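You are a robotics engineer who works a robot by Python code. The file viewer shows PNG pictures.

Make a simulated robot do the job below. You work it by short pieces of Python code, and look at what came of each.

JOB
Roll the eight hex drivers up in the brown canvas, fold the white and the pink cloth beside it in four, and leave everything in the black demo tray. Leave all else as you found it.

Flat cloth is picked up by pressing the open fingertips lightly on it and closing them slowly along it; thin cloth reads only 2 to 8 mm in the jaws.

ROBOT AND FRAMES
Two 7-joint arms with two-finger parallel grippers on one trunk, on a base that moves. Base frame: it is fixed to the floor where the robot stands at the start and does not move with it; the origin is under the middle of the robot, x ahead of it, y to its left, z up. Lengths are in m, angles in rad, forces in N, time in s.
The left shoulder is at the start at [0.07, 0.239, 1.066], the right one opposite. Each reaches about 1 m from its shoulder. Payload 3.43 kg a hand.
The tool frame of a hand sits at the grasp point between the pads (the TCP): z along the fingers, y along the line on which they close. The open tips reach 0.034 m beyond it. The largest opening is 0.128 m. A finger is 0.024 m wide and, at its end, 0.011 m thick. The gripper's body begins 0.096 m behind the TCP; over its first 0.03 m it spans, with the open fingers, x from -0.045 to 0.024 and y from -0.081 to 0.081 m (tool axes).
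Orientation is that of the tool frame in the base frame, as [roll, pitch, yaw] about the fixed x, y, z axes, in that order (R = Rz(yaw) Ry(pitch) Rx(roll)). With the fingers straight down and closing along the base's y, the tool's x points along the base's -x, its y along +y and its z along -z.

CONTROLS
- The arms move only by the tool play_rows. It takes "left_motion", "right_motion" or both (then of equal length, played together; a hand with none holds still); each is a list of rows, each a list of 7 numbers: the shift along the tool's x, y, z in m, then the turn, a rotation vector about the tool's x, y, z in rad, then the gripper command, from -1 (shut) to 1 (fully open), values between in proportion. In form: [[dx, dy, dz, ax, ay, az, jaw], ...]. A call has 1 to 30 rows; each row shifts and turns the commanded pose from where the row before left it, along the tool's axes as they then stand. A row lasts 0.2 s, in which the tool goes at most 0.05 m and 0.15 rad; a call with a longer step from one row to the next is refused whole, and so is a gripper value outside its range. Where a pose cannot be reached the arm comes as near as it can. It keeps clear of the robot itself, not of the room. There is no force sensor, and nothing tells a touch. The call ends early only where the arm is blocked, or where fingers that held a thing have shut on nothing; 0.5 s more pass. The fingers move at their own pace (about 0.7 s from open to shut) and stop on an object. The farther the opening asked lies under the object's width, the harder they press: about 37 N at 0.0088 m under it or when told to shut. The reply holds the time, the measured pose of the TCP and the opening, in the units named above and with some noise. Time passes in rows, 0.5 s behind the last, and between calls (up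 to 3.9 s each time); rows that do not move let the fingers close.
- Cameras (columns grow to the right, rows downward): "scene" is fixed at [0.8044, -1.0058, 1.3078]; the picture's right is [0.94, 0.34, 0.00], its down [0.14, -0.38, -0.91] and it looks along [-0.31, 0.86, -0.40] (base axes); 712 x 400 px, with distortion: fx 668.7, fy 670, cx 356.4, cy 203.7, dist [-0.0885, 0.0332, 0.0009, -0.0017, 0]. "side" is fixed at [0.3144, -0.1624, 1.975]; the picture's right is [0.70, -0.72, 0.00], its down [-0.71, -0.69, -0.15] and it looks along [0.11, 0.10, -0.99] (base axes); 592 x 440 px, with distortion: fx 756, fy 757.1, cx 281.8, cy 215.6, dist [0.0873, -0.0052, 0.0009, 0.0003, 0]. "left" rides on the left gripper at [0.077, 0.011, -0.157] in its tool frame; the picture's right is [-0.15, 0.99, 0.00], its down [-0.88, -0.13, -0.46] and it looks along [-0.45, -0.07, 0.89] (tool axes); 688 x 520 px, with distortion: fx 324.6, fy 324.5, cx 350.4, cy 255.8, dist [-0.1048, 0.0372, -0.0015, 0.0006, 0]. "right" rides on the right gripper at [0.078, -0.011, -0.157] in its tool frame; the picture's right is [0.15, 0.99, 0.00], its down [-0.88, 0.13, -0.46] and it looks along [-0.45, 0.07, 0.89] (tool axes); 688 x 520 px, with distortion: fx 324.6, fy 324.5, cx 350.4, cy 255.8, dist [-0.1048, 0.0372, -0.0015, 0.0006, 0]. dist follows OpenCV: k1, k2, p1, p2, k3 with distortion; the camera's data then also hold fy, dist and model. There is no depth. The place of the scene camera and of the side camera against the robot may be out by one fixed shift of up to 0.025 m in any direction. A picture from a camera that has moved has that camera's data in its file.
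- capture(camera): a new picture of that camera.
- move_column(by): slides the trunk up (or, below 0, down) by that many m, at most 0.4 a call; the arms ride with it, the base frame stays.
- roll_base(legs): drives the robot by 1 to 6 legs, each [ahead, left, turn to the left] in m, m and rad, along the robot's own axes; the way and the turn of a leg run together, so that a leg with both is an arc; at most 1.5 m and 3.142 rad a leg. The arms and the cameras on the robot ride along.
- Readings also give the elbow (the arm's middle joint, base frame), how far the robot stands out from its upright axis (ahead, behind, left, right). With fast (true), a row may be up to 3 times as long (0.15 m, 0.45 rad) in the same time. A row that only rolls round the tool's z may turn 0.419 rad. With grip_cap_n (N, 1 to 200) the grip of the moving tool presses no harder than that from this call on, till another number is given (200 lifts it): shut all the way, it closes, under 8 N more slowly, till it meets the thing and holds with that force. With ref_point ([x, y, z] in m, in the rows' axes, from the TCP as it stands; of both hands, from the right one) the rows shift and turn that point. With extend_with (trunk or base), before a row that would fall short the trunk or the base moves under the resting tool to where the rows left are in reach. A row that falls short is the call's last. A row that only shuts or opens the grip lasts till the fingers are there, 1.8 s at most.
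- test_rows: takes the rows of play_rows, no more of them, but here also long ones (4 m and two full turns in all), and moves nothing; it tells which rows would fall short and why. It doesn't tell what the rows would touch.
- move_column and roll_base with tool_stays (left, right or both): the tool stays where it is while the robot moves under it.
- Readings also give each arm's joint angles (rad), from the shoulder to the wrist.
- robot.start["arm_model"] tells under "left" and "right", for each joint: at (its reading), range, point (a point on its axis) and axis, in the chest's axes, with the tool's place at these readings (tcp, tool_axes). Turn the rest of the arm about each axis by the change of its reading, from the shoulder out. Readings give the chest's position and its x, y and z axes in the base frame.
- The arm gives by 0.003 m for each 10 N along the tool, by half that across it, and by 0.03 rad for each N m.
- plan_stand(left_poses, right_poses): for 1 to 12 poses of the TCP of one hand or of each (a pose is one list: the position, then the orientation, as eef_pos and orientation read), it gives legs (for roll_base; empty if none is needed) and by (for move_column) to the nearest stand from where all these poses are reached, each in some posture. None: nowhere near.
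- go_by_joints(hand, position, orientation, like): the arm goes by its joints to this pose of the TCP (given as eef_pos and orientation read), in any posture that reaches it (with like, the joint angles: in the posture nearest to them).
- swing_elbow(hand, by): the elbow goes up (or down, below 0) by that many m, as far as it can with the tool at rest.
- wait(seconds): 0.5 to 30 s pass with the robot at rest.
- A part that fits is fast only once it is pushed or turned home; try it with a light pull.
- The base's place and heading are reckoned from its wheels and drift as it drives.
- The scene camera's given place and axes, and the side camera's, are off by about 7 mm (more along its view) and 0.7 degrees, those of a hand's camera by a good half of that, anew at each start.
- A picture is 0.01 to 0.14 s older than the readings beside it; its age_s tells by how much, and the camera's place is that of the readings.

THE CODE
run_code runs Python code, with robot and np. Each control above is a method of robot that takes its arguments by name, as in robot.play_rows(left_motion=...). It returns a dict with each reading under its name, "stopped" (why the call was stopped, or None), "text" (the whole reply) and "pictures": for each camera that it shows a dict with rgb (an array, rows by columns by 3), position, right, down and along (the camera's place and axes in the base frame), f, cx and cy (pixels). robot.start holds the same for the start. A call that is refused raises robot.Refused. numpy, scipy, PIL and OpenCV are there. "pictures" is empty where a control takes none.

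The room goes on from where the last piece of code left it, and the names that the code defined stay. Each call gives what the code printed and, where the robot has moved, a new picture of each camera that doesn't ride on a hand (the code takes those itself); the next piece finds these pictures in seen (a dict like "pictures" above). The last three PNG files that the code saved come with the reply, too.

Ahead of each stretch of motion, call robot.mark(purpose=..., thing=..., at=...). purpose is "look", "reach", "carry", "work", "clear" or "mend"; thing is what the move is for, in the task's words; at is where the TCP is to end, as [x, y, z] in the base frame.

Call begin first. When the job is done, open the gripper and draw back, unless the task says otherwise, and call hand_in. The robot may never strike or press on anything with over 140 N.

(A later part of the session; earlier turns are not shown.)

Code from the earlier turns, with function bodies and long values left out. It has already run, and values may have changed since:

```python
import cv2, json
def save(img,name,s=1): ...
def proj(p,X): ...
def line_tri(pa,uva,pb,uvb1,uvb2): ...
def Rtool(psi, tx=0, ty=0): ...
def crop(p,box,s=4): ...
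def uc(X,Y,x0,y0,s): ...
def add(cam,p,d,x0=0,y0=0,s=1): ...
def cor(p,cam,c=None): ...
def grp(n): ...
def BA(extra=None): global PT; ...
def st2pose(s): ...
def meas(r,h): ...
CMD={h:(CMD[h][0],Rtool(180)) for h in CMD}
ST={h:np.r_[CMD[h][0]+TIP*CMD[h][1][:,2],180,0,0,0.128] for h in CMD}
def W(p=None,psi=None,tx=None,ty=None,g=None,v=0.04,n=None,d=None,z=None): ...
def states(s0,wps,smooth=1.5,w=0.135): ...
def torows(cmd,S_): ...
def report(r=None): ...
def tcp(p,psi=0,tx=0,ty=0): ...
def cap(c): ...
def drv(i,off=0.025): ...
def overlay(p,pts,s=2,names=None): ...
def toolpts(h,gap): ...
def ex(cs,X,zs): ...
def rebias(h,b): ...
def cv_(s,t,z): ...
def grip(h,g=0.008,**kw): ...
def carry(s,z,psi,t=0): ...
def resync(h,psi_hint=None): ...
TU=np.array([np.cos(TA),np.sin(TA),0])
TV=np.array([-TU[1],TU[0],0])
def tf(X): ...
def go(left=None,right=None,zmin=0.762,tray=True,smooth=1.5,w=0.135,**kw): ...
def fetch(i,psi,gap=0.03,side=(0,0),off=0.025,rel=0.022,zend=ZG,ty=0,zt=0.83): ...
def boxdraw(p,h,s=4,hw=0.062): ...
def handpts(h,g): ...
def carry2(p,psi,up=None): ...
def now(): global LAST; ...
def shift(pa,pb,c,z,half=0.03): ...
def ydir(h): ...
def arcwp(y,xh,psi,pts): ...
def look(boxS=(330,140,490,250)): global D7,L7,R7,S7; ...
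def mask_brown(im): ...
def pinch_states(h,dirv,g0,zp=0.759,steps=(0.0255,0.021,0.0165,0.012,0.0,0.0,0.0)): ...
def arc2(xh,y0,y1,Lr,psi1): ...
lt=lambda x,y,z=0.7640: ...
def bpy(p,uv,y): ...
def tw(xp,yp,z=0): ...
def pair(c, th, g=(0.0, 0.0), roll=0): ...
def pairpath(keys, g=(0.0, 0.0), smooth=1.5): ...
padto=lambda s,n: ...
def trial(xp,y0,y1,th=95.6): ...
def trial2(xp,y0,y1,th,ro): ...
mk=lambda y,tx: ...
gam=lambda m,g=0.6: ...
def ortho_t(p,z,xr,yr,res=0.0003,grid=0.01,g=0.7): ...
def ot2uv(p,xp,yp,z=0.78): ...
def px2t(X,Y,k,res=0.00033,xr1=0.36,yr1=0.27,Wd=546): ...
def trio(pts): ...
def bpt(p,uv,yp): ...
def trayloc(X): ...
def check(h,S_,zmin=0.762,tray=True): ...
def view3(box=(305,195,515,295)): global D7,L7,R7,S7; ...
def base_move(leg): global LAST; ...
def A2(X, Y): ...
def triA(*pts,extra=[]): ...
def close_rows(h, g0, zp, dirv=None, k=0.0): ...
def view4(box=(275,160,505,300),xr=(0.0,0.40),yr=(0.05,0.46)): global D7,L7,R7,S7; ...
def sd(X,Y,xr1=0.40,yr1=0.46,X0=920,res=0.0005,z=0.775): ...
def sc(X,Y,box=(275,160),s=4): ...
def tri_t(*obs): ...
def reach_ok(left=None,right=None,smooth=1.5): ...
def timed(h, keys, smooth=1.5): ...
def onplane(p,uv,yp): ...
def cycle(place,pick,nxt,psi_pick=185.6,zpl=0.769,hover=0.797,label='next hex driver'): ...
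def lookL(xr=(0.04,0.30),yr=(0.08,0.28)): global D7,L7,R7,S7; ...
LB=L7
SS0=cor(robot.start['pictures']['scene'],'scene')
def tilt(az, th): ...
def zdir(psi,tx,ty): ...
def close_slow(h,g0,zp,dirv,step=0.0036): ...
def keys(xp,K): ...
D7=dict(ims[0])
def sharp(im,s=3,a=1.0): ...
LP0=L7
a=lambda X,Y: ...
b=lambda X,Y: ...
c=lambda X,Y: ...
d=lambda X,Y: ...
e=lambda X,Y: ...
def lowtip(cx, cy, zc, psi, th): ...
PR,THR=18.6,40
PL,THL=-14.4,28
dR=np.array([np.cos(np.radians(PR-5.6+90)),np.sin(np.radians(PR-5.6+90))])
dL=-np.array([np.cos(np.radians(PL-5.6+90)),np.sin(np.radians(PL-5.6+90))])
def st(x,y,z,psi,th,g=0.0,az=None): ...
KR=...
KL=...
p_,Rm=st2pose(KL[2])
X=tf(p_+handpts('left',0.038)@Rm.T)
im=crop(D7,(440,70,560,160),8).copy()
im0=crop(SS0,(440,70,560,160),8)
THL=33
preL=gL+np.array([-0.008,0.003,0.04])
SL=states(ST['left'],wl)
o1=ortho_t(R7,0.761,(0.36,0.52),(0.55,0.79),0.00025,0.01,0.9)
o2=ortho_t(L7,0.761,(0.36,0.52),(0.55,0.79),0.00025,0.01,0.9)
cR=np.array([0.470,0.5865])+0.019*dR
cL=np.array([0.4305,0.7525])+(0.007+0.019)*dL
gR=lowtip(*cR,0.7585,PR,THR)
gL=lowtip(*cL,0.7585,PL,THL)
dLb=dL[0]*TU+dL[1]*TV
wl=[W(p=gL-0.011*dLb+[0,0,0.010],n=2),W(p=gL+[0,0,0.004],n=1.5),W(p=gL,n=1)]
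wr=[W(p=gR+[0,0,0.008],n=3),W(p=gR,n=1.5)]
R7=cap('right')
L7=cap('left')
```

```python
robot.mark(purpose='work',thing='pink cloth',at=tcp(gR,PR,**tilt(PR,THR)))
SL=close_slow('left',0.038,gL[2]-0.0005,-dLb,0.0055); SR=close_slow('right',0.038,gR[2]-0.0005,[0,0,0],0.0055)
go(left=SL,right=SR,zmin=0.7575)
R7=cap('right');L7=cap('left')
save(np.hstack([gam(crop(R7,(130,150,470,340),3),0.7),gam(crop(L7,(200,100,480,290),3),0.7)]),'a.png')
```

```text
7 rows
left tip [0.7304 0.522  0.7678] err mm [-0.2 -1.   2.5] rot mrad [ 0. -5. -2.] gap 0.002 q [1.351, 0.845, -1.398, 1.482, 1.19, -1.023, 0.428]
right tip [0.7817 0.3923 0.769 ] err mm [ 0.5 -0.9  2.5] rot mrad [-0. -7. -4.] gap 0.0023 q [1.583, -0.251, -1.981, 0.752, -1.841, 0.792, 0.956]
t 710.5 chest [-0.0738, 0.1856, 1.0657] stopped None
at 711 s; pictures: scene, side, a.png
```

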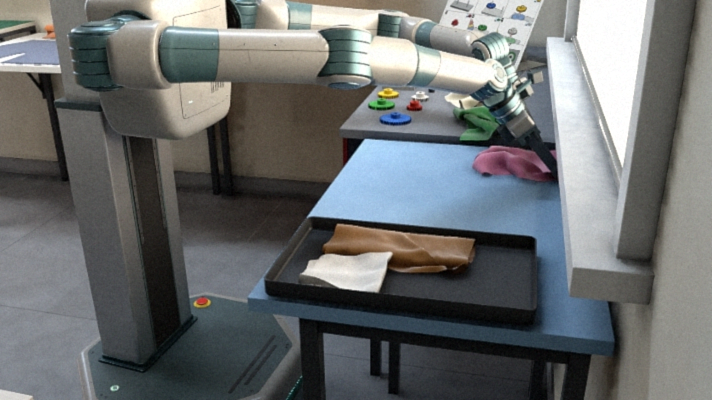

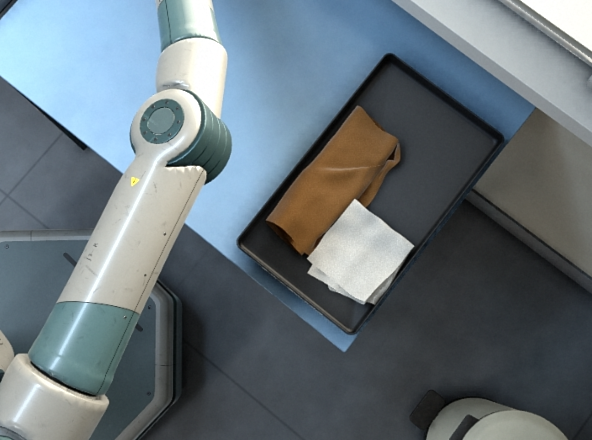

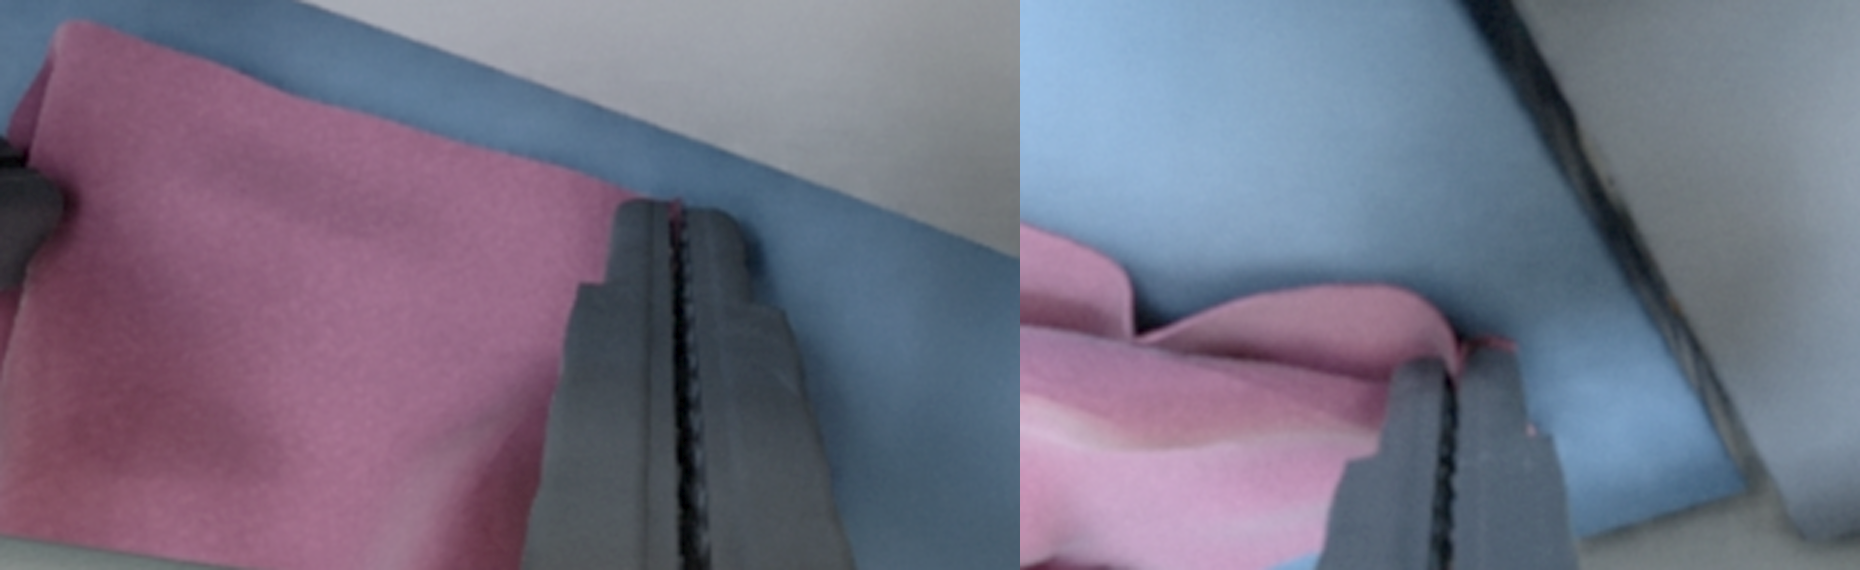

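```python
print(tf(ST['right'][:3]),tf(ST['left'][:3]))
def Wk(x,y,z,psi,az,th,**k): return W(p=tw(x,y,z),psi=psi,**tilt(az,th),**k)
kr=[(Wk(0.468,0.603,0.782,PR,PR,40),1.5),(Wk(0.42,0.572,0.85,16,16,40),3),(Wk(0.375,0.49,0.965,12,12,40),4.5),(Wk(0.355,0.385,1.015,10,10,40),4)]
kl=[(Wk(0.432,0.738,0.781,165.6,PL,33),1.5),(Wk(0.395,0.714,0.843,153,-27,33),3),(Wk(0.36,0.637,0.948,135,-45,31),4.5),(Wk(0.345,0.533,0.995,125,-55,30),4)]
SR=timed('right',kr); SL=timed('left',kl)
print(np.linalg.norm(SR[:,:3]-SL[:,:3],axis=1).round(3)); print(check('right',SR,0.757),check('left',SL,0.757),reach_ok(left=SL,right=SR))
robot.mark(purpose='work',thing='pink cloth',at=tcp(SR[-1,:3],*SR[-1,3:6]))
go(left=SL,right=SR,zmin=0.757)
R7=cap('right');L7=cap('left');D7=cap('scene');S7=cap('side')
save(np.hstack([gam(R7['rgb'],0.8),gam(L7['rgb'],0.8)]),'a.png',1.35)
save(gam(crop(D7,(400,20,600,230),5),0.8),'b.png')
```

```text
[0.4747 0.6071 0.7663] [0.437  0.7411 0.7651]
[0.139 0.14  0.141 0.142 0.144 0.145 0.146 0.147 0.148 0.148 0.149 0.149 0.149 0.15  0.15 ]
[] [] True
15 rows
left tip [0.6597 0.3057 0.9961] err mm [ 0.6 -1.2  1.2] rot mrad [ 1.  2. -0.] gap 0.002 q [1.682, 0.6, -1.292, 1.487, 1.667, -1.395, -0.058]
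right tip [0.6841 0.1588 1.0147] err mm [ 0.6 -1.7 -0.2] rot mrad [-1.  3. -2.] gap 0.0023 q [2.115, 0.349, -1.934, 1.662, -1.737, 1.072, 1.241]
t 714.9 chest [-0.0729, 0.1843, 1.0663] stopped None
at 715 s; pictures: scene, side, a.png, b.png
```

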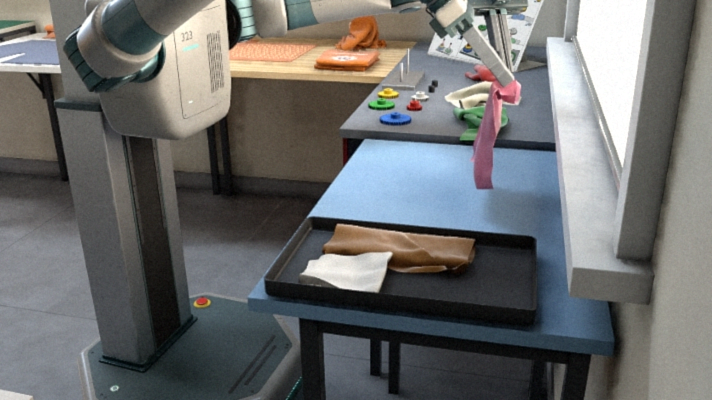

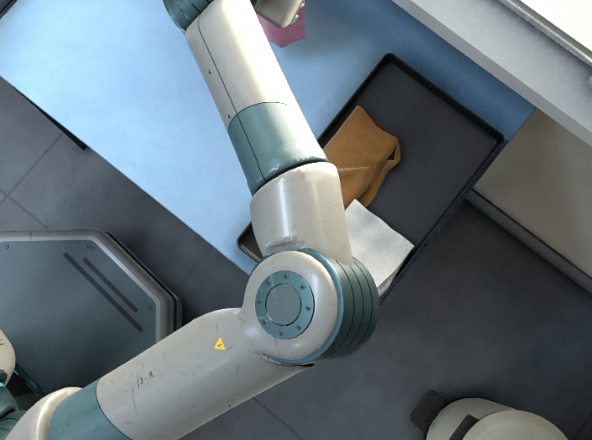

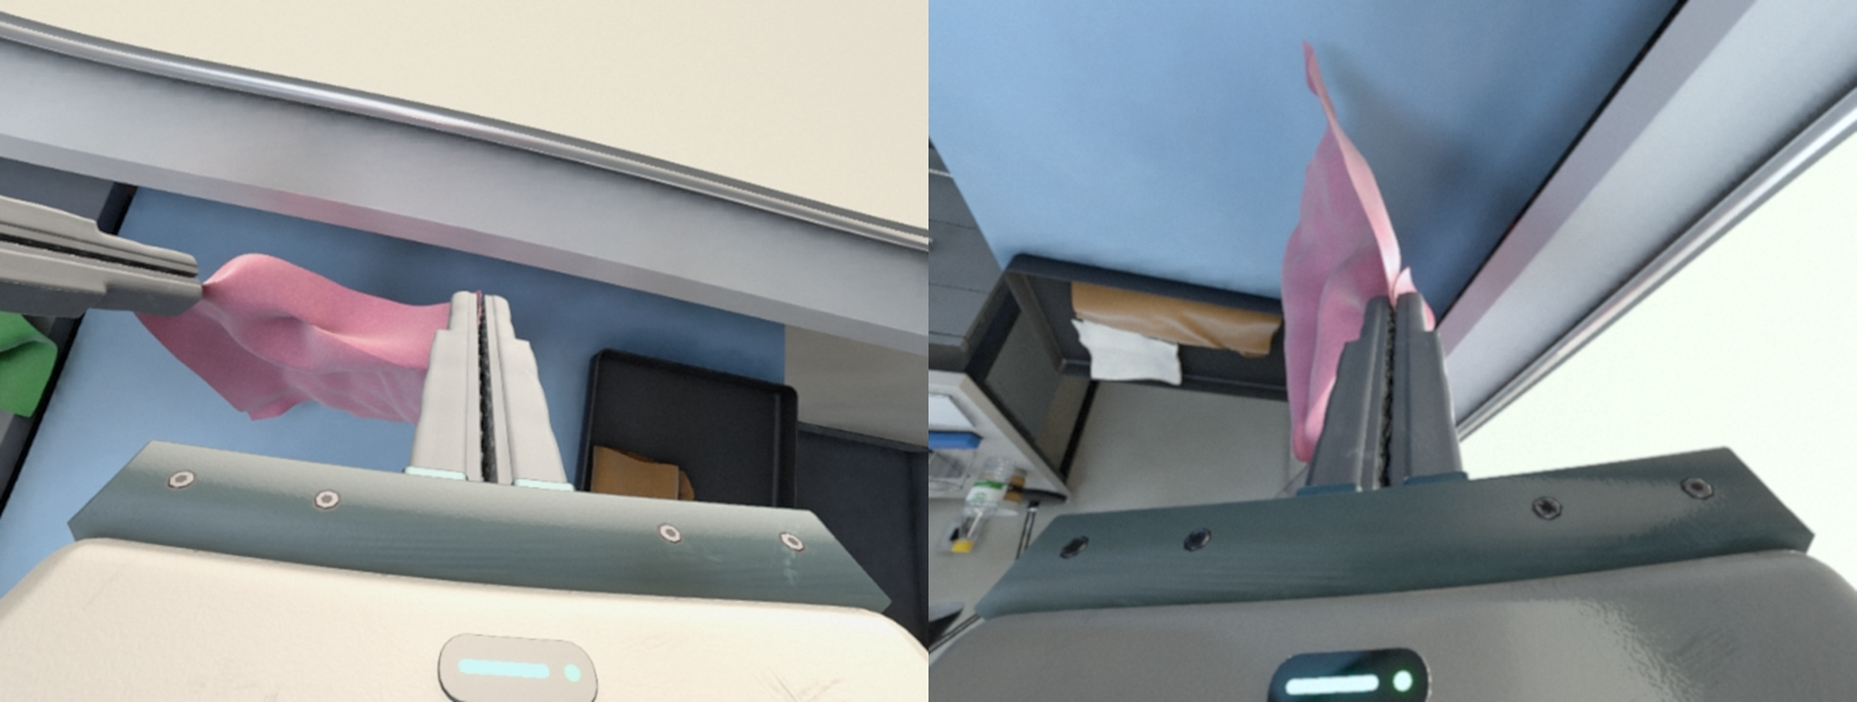

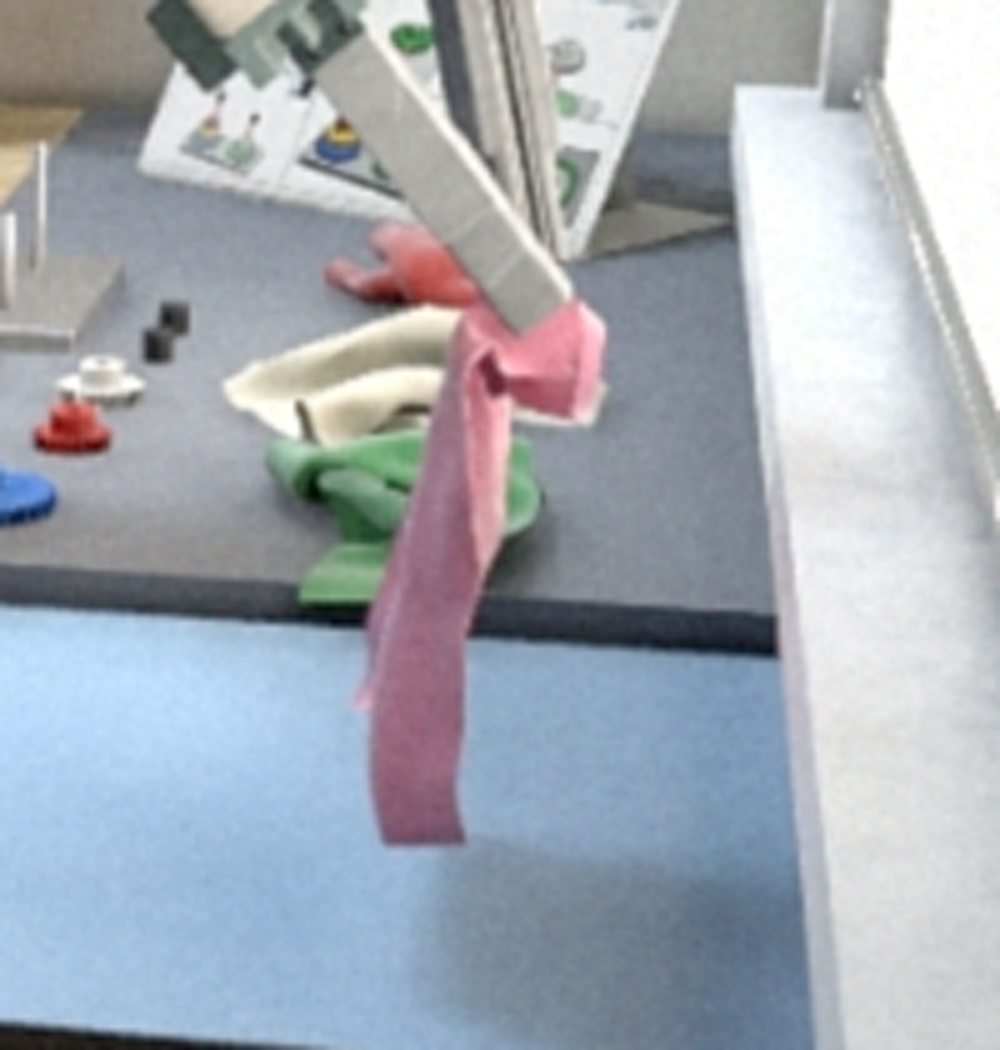

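```python
ims=[cap('scene') for _ in range(6)]
D7=dict(ims[0]); D7['rgb']=np.mean([i['rgb'] for i in ims],0).astype(np.uint8)
save(gam(crop(R7,(80,170,350,330),5),0.8),'a.png')
save(np.hstack([gam(crop(L7,(240,10,400,360),3),0.8),cv2.resize(gam(crop(S7,(230,0,330,70),6),0.8),None,fx=1,fy=1).repeat(1,0).tolist() and np.pad(gam(crop(S7,(230,0,330,70),6),0.8),((0,630),(0,0),(0,0)))]),'b.png')
save(gam(crop(D7,(455,70,535,200),8),0.8),'c.png')
```

```text
at 715 s; pictures: a.png, b.png, c.png
```

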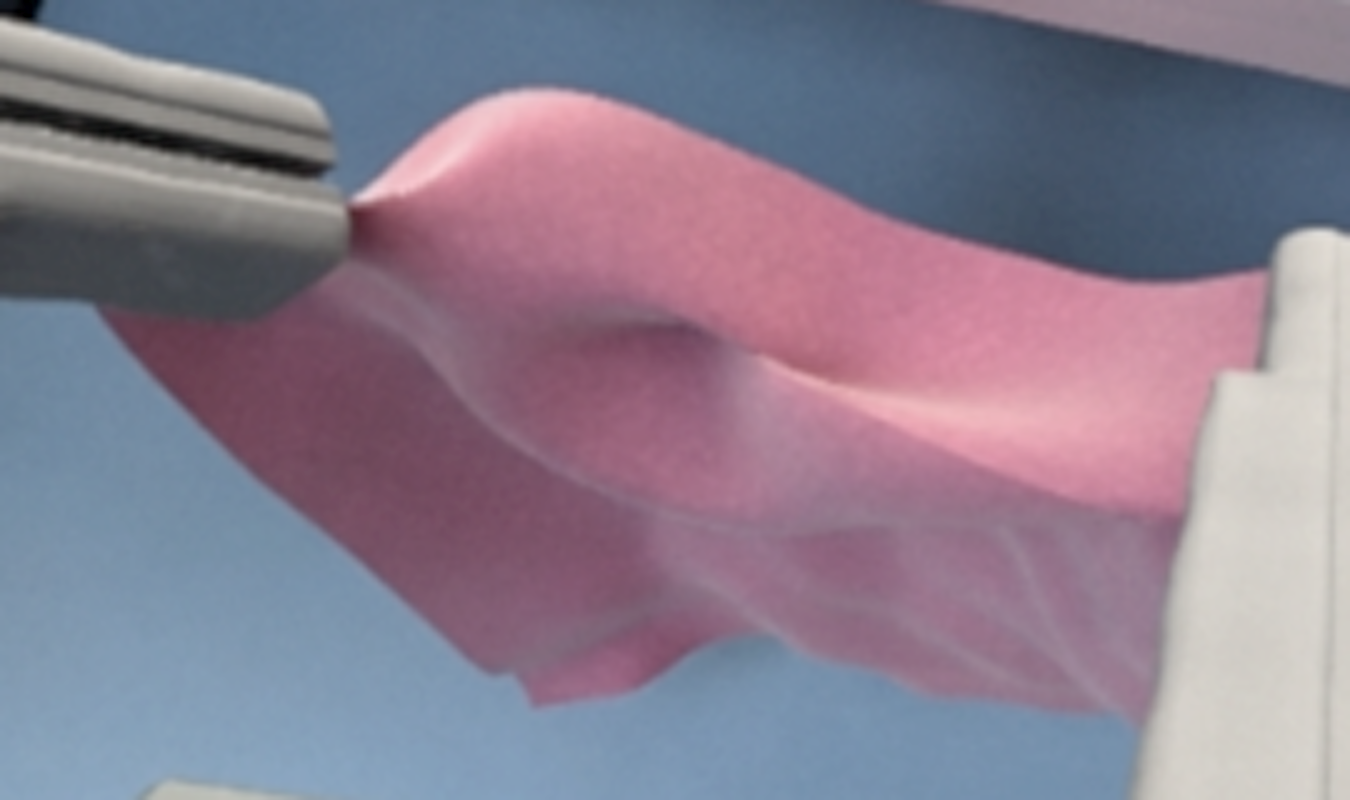

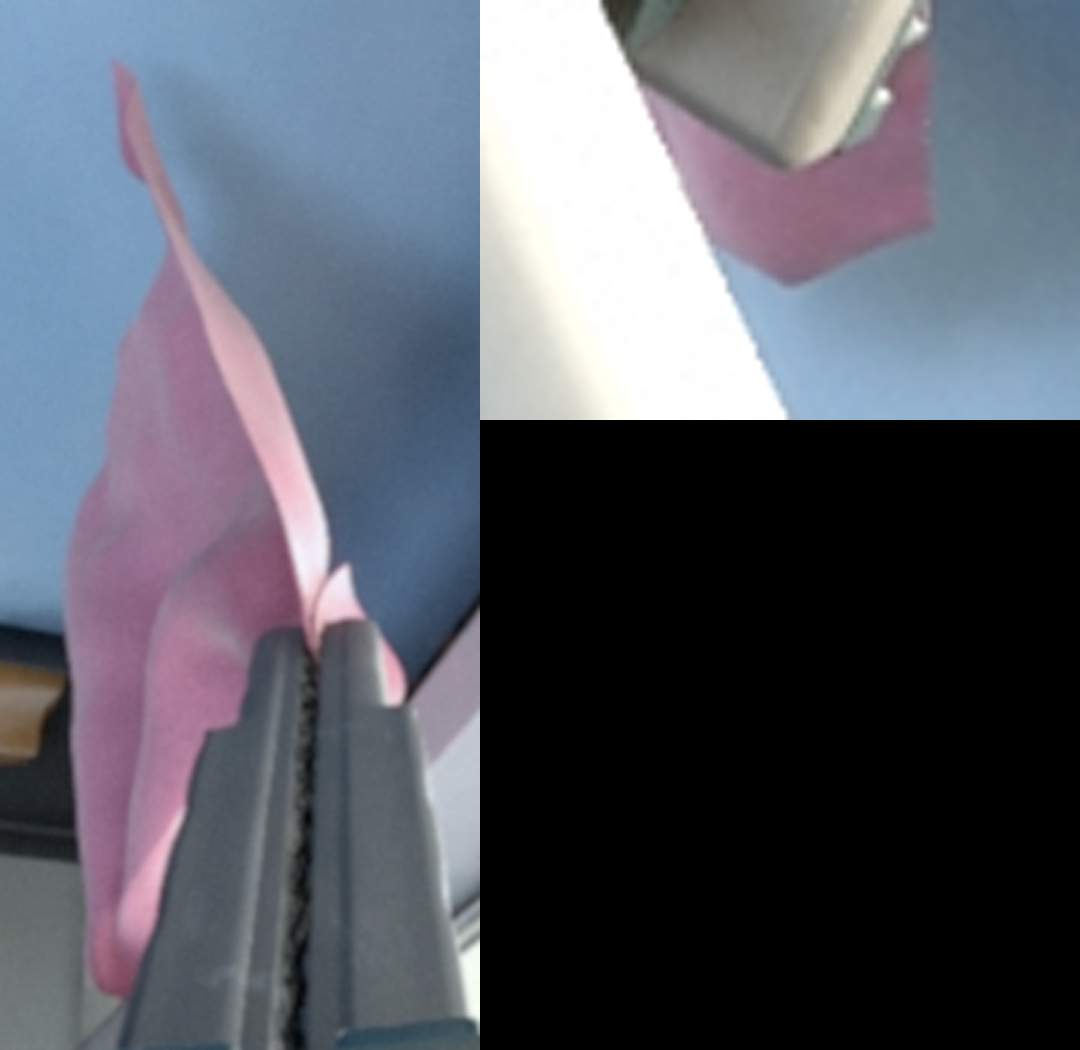

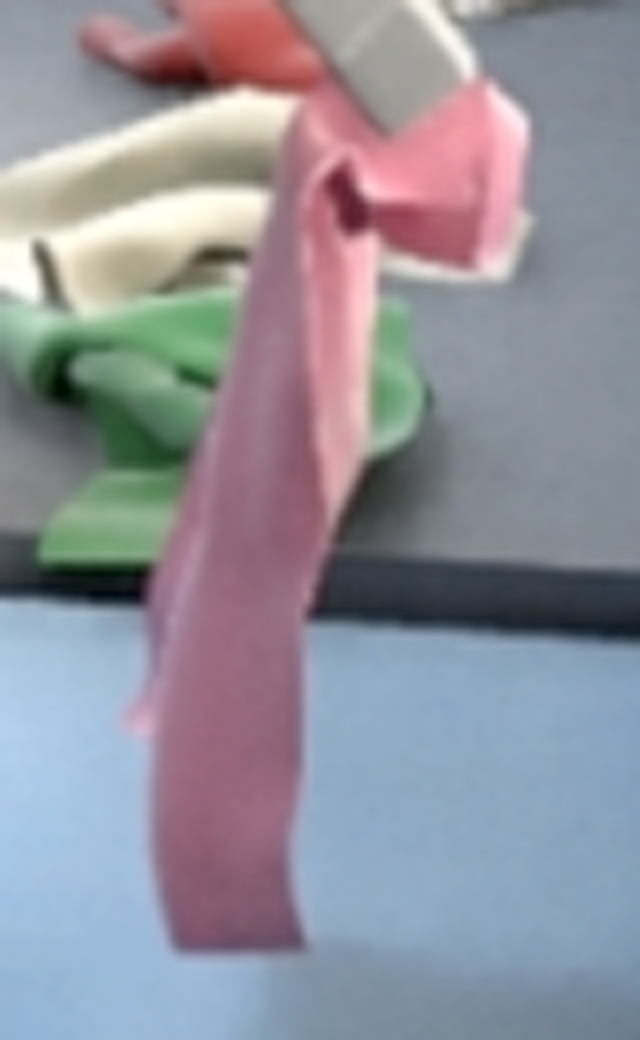

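```python
r=lambda X,Y:(R7,uc(X,Y,80,170,5)); l=lambda X,Y:(L7,uc(X,Y,240,10,3)); s=lambda X,Y:(S7,uc(X-480,Y,230,0,6)); d=lambda X,Y:(D7,uc(X,Y,455,70,8))
print('lower left',tri_t(r(530,708),l(110,60),d(122,720)))
print('lower right',tri_t(s(935,225),d(310,950)))
print('lower bulge',tri_t(s(790,288),d(175,952)))
print('top hump',tri_t(r(540,87),d(530,130)))
print('corner tip L',tri_t(l(350,562),d(478,270)))
im=gam(crop(R7,(80,170,450,380),4),0.8).copy()
save(im,'a.png')
```

```text
lower left (array([0.2821, 0.557 , 0.8029]), [(np.float64(0.9), np.float64(0.2)), (np.float64(1.8), np.float64(-0.6)), (np.float64(-0.6), np.float64(-0.4))])
lower right (array([0.3421, 0.3528, 0.8237]), [(np.float64(-0.1), np.float64(0.3)), (np.float64(0.3), np.float64(-0.1))])
lower bulge (array([0.3097, 0.3752, 0.811 ]), [(np.float64(0.1), np.float64(-0.2)), (np.float64(-0.1), np.float64(0.0))])
top hump (array([0.3773, 0.5134, 0.9777]), [(np.float64(-0.0), np.float64(0.6)), (np.float64(0.2), np.float64(-0.1))])
corner tip L (array([0.3651, 0.5135, 0.9411]), [(np.float64(2.4), np.float64(1.1)), (np.float64(-1.0), np.float64(0.3))])
at 715 s; pictures: a.png
```

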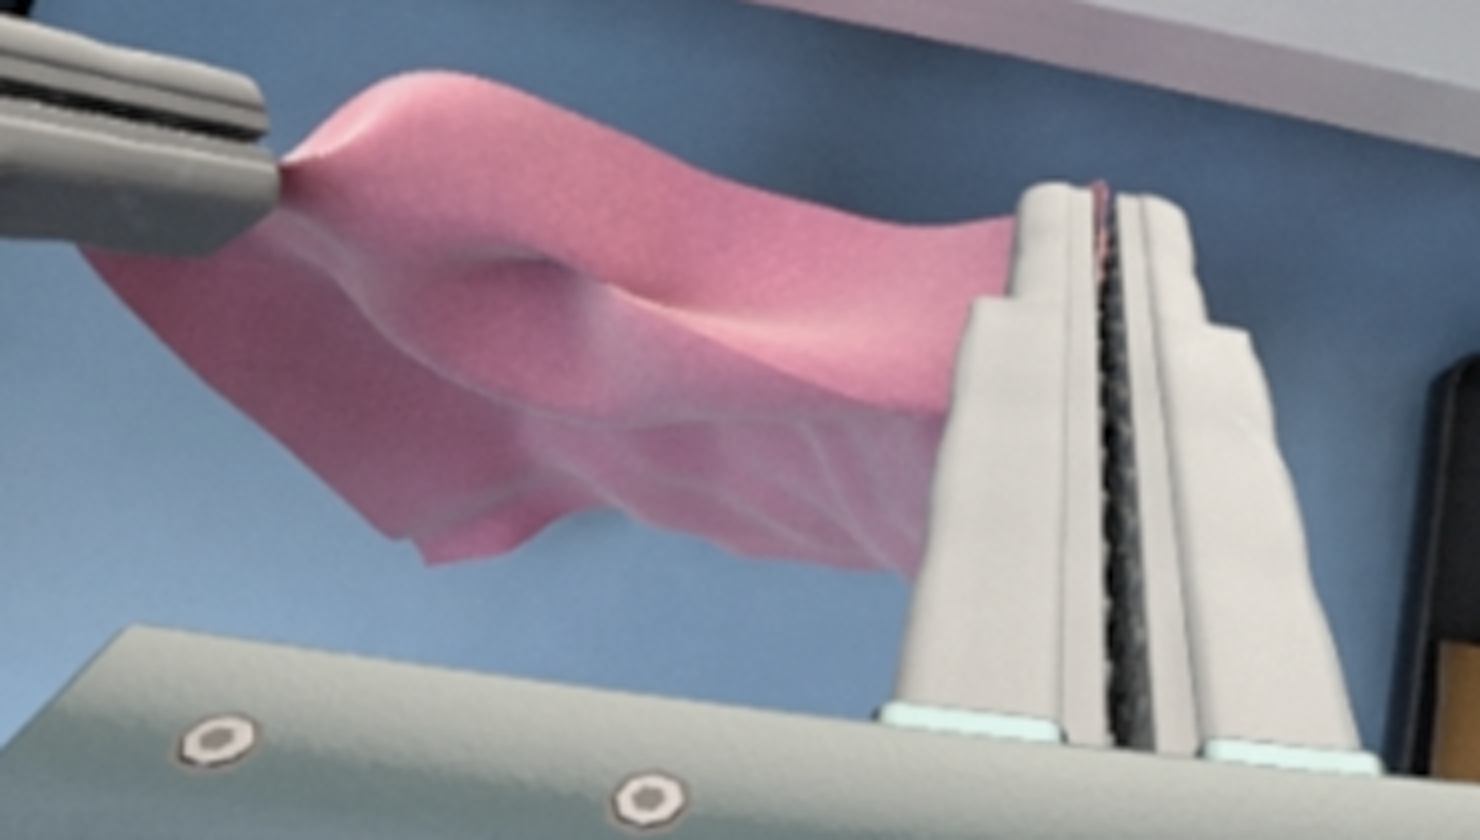

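```python
def Wt(x,y,z,psi,tx,ty,**k): return W(p=tw(x,y,z),psi=psi,tx=tx,ty=ty,**k)
kr=[(Wt(0.385,0.375,0.985,5,6,-52),3),(Wt(0.35,0.375,0.962,5,6,-52),2),(Wt(0.29,0.375,0.925,5,6,-52),3),(Wt(0.22,0.375,0.868,5,6,-50),3.5),(Wt(0.16,0.375,0.812,5,6,-48),3.5),(Wt(0.115,0.375,0.779,5,6,-46),3)]
kl=[(Wt(0.39,0.541,0.968,118,-20,-32),3),(Wt(0.358,0.542,0.947,118,-20,-34),2),(Wt(0.30,0.542,0.912,118,-20,-36),3),(Wt(0.235,0.542,0.86,118,-20,-36),3.5),(Wt(0.178,0.541,0.808,118,-20,-36),3.5),(Wt(0.135,0.541,0.777,118,-20,-36),3)]
SR=timed('right',kr); SL=timed('left',kl)
print(np.linalg.norm(SR[:,:3]-SL[:,:3],axis=1).round(3)); print(check('right',SR),check('left',SL),reach_ok(left=SL,right=SR))
```

```text
[0.152 0.156 0.162 0.166 0.167 0.168 0.168 0.168 0.168 0.168 0.168 0.168 0.168 0.168 0.167 0.167 0.167 0.167 0.167 0.167]
[] [] True
at 715 s; pictures: scene, side
```

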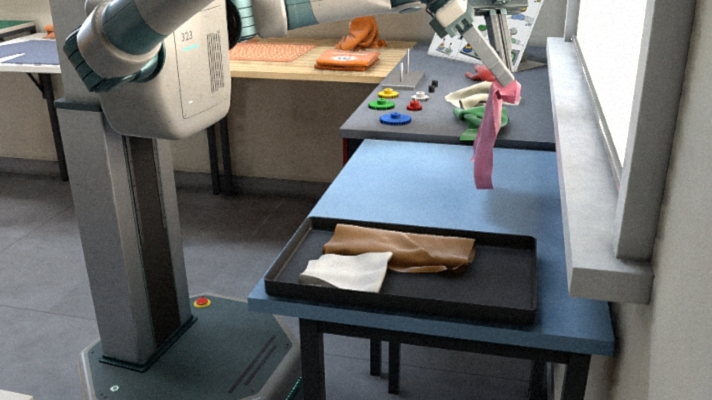

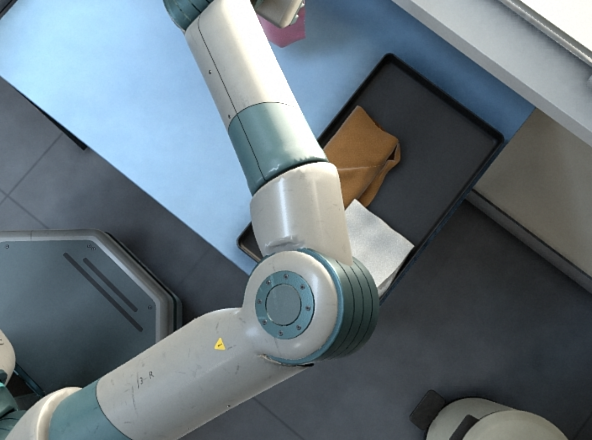

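```python
robot.mark(purpose='work',thing='pink cloth',at=tcp(SR[-1,:3],*SR[-1,3:6]))
go(left=SL[:11],right=SR[:11])
R7=cap('right');L7=cap('left');D7=cap('scene');S7=cap('side')
save(np.hstack([gam(R7['rgb'],0.8),gam(L7['rgb'],0.8)]),'a.png',1.35)
save(gam(crop(D7,(380,90,560,230),5),0.8),'b.png')
```

```text
11 rows
left tip [0.577  0.3074 0.884 ] err mm [ 0.1 -0.5  1.3] rot mrad [-1.  2. -2.] gap 0.002 q [1.492, 0.798, -1.4, 2.149, 1.04, -1.216, 0.321]
right tip [0.5811 0.1395 0.8932] err mm [ 0.6 -1.   0.3] rot mrad [-3.  1.  3.] gap 0.0023 q [1.965, 0.4, -2.042, 2.21, -2.388, 1.302, 1.972]
t 717.9 chest [-0.0736, 0.1844, 1.0664] stopped None
at 718 s; pictures: scene, side, a.png, b.png
```

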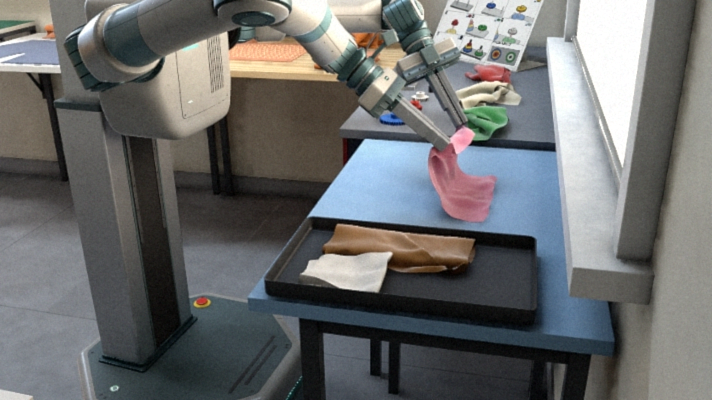

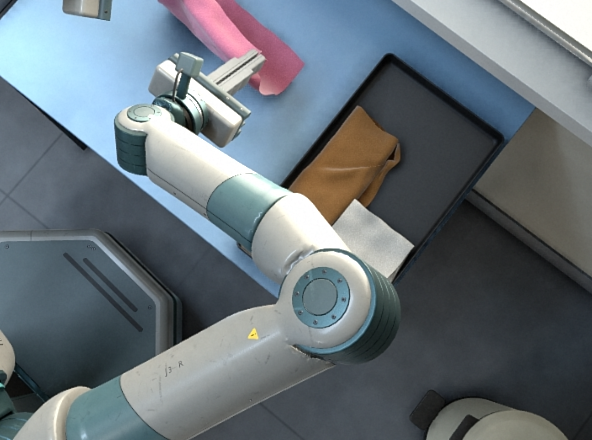

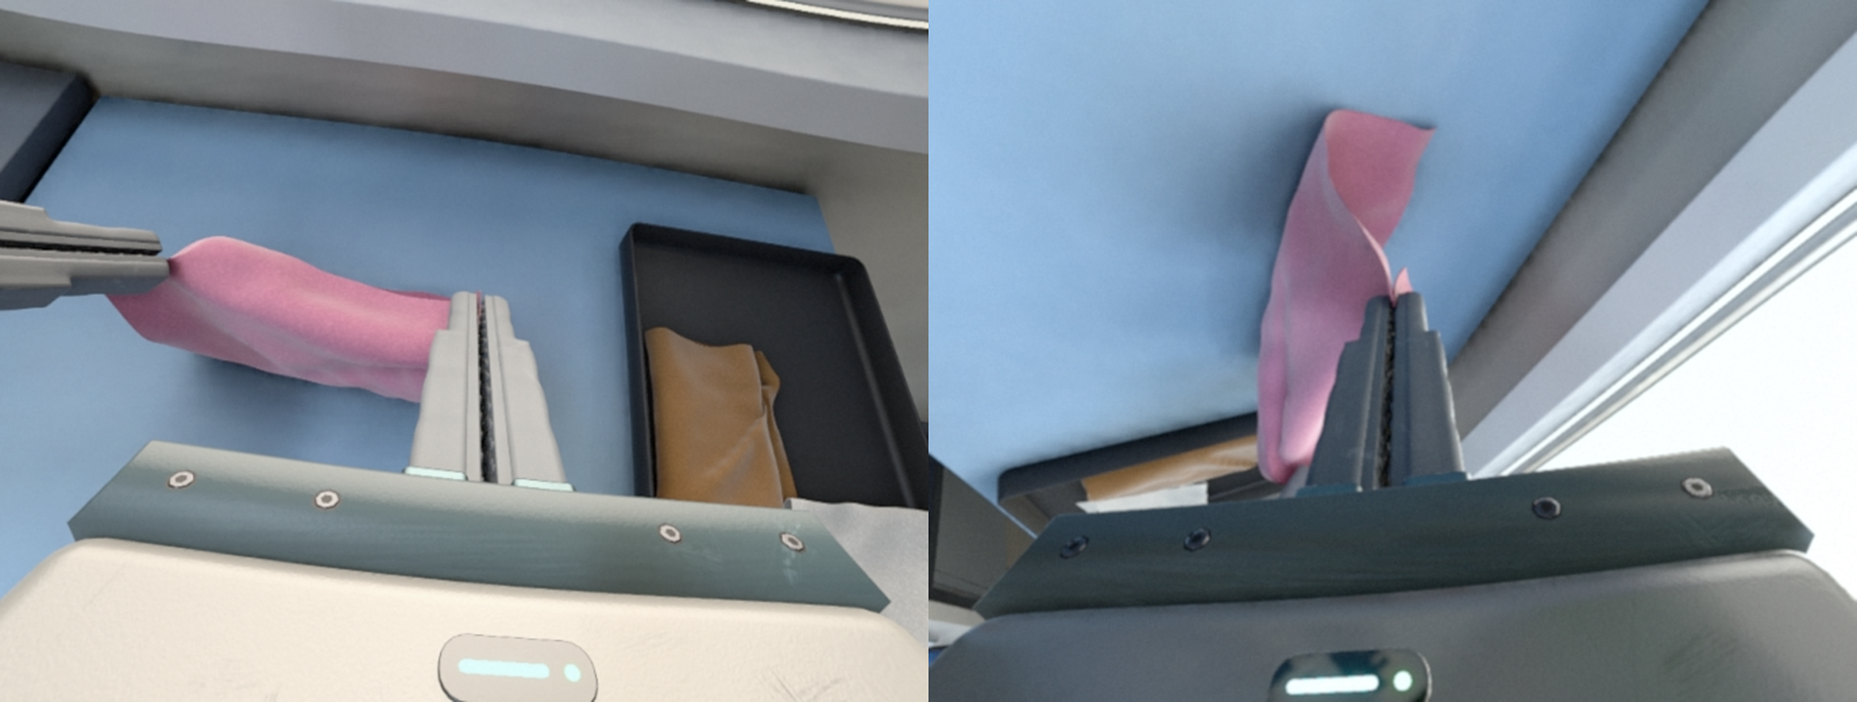

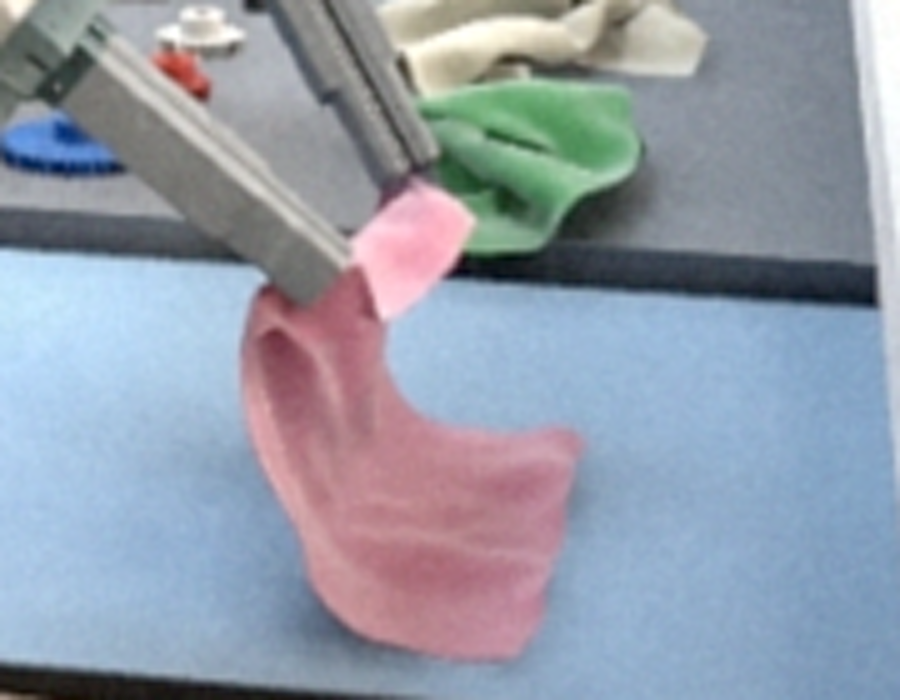

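```python
go(left=SL[11:],right=SR[11:])
R7=cap('right');L7=cap('left');D7=cap('scene');S7=cap('side')
save(np.hstack([gam(R7['rgb'],0.8),gam(L7['rgb'],0.8)]),'a.png',1.35)
save(gam(crop(D7,(340,110,540,240),6),0.8),'b.png')
save(np.hstack([ortho_t(p,0.762,(0.02,0.36),(0.28,0.64),0.0006,0.02,0.9) for p in(S7,R7,L7)]),'c.png')
```

```text
9 rows
left tip [0.4493 0.2941 0.7782] err mm [ 0.  -0.3  1.2] rot mrad [-1.  2. -2.] gap 0.002 q [1.258, 0.822, -1.522, 2.501, 0.634, -1.344, 0.628]
right tip [0.4461 0.1262 0.7787] err mm [ 0.5 -1.  -0.4] rot mrad [ 3. -1. -0.] gap 0.0023 q [1.738, 0.311, -2.15, 2.503, -2.595, 1.611, 2.288]
t 720.5 chest [-0.0741, 0.1844, 1.0667] stopped None
at 720 s; pictures: scene, side, a.png, b.png, c.png
```

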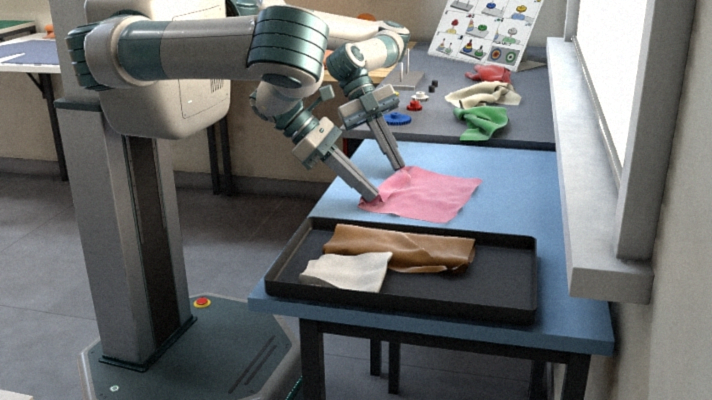

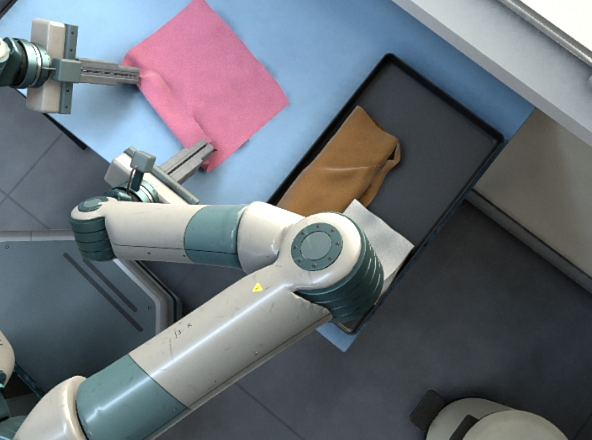

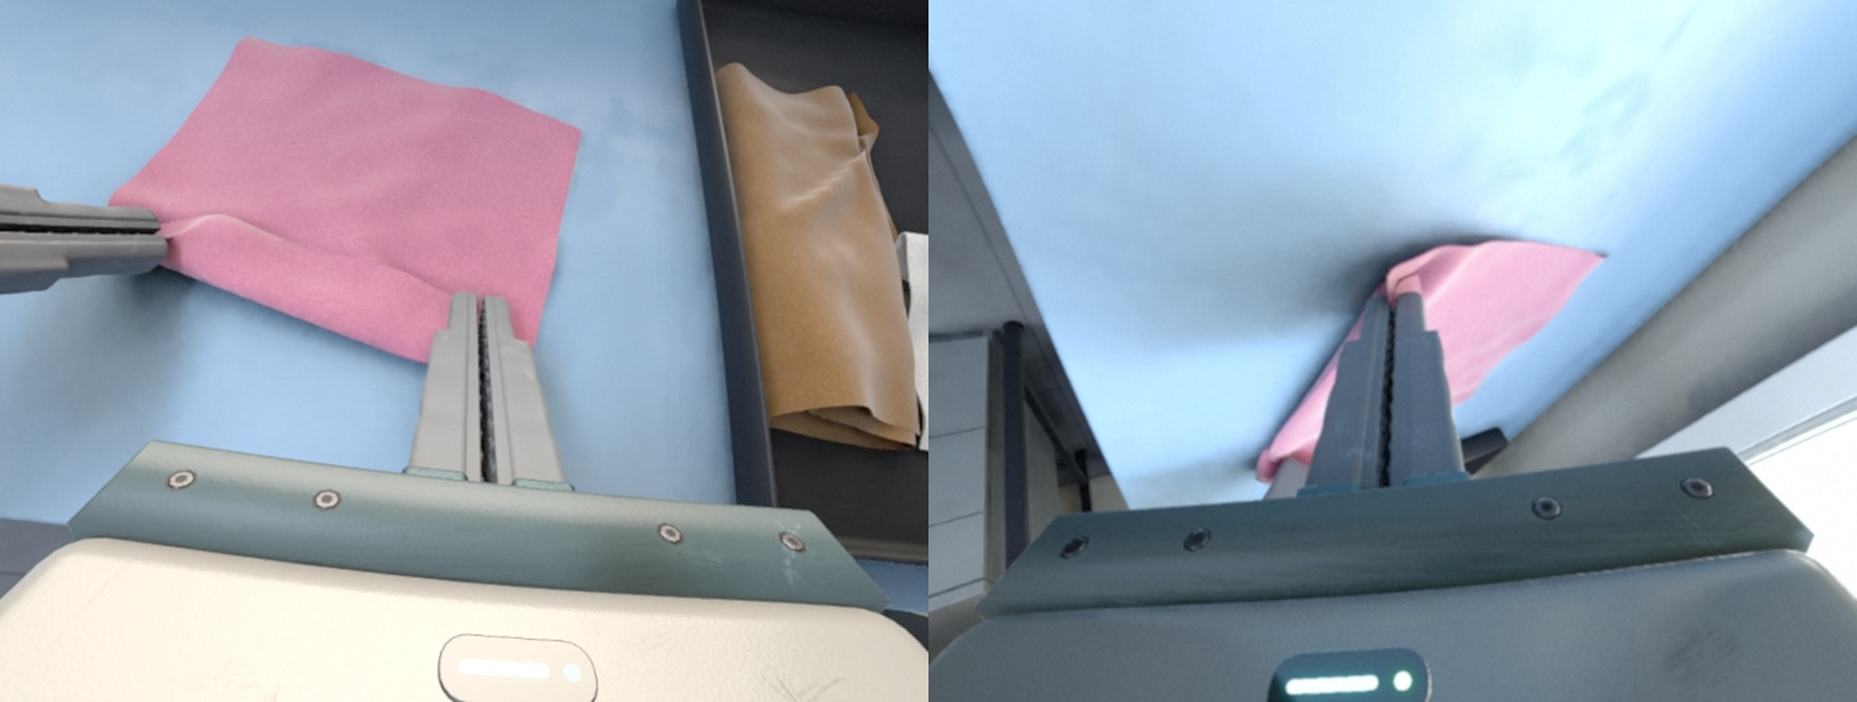

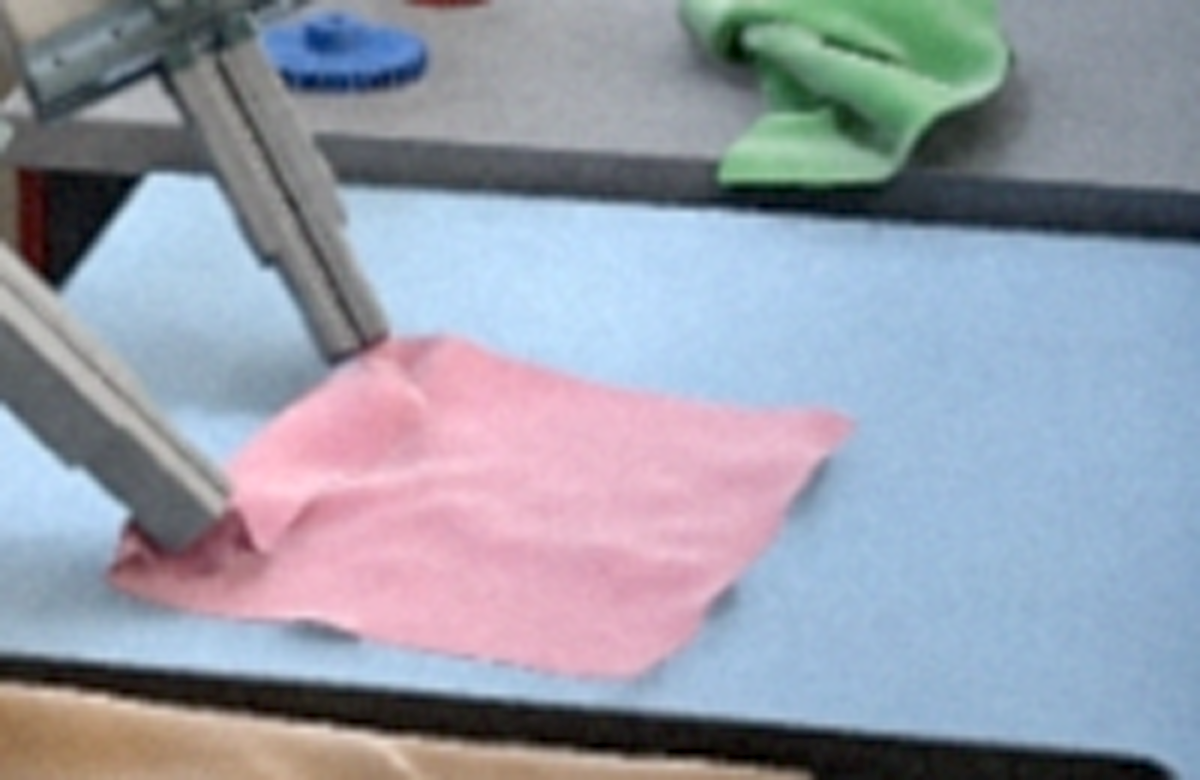

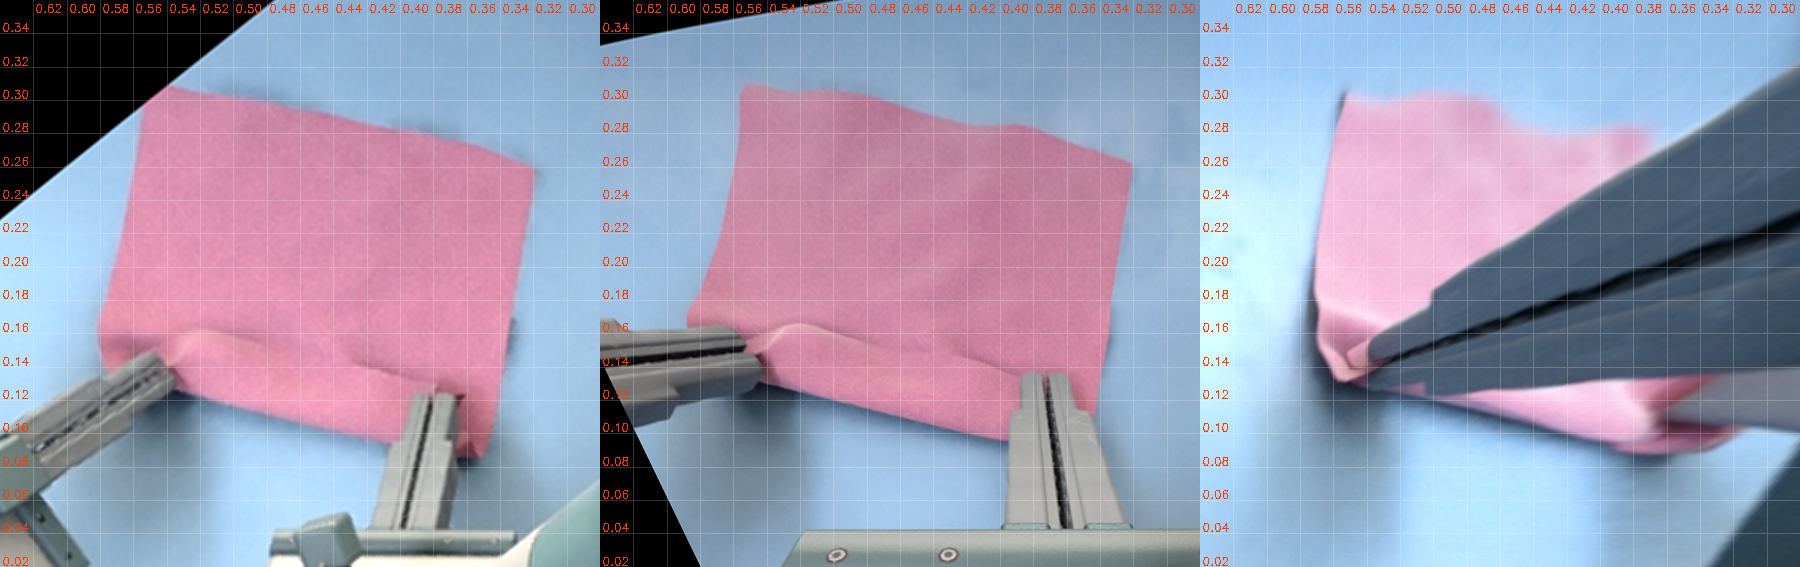

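```python
kr=[(W(g=0.018),1.5),(Wt(0.115,0.373,0.80,5,4,-42,g=0.026),2),(Wt(0.125,0.36,0.845,40,0,-20,g=0.04),5.5),(Wt(0.144,0.35,0.825,84.6,0,0),6.5)]
kl=[(W(g=0.018),1.5),(Wt(0.131,0.548,0.80,118,-18,-32,g=0.026),2),(Wt(0.16,0.565,0.845,102,-9,-16,g=0.04),5.5),(Wt(0.188,0.569,0.825,84.6,0,0),6.5)]
SR=timed('right',kr); SL=timed('left',kl)
print(check('right',SR),check('left',SL),reach_ok(left=SL,right=SR))
print(np.abs(np.array(torows(CMD['right'],SR))[:,3:6]).max(0), np.linalg.norm(np.array(torows(CMD['right'],SR))[:,3:6],axis=1).max())
robot.mark(purpose='reach',thing='pink cloth',at=tcp(tw(0.144,0.35,0.7585),84.6))
go(left=SL,right=SR)
R7=cap('right');L7=cap('left');D7=cap('scene');S7=cap('side')
save(np.hstack([gam(R7['rgb'],0.8),gam(L7['rgb'],0.8)]),'a.png',1.35)
save(gam(crop(D7,(340,110,540,240),6),0.8),'b.png')
save(np.hstack([ortho_t(p,0.762,(0.0,0.34),(0.28,0.64),0.0006,0.02,0.9) for p in(S7,R7,L7)]),'c.png')
```

```text
[] [] True
[0.0513 0.0709 0.1197] 0.13359769260668233
17 rows
left tip [0.4988 0.3263 0.8264] err mm [-0.6 -1.1  1.4] rot mrad [-0. -1. -2.] gap 0.038 q [1.613, 0.586, -1.538, 1.862, 1.616, -1.613, -0.4]
right tip [0.477  0.1041 0.8251] err mm [ 0.1 -1.   0.1] rot mrad [-2.  2. -4.] gap 0.0383 q [1.974, 0.415, -2.028, 1.894, -1.295, 1.199, -0.124]
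t 724.5 chest [-0.0733, 0.1841, 1.0663] stopped None
at 724 s; pictures: scene, side, a.png, b.png, c.png
```

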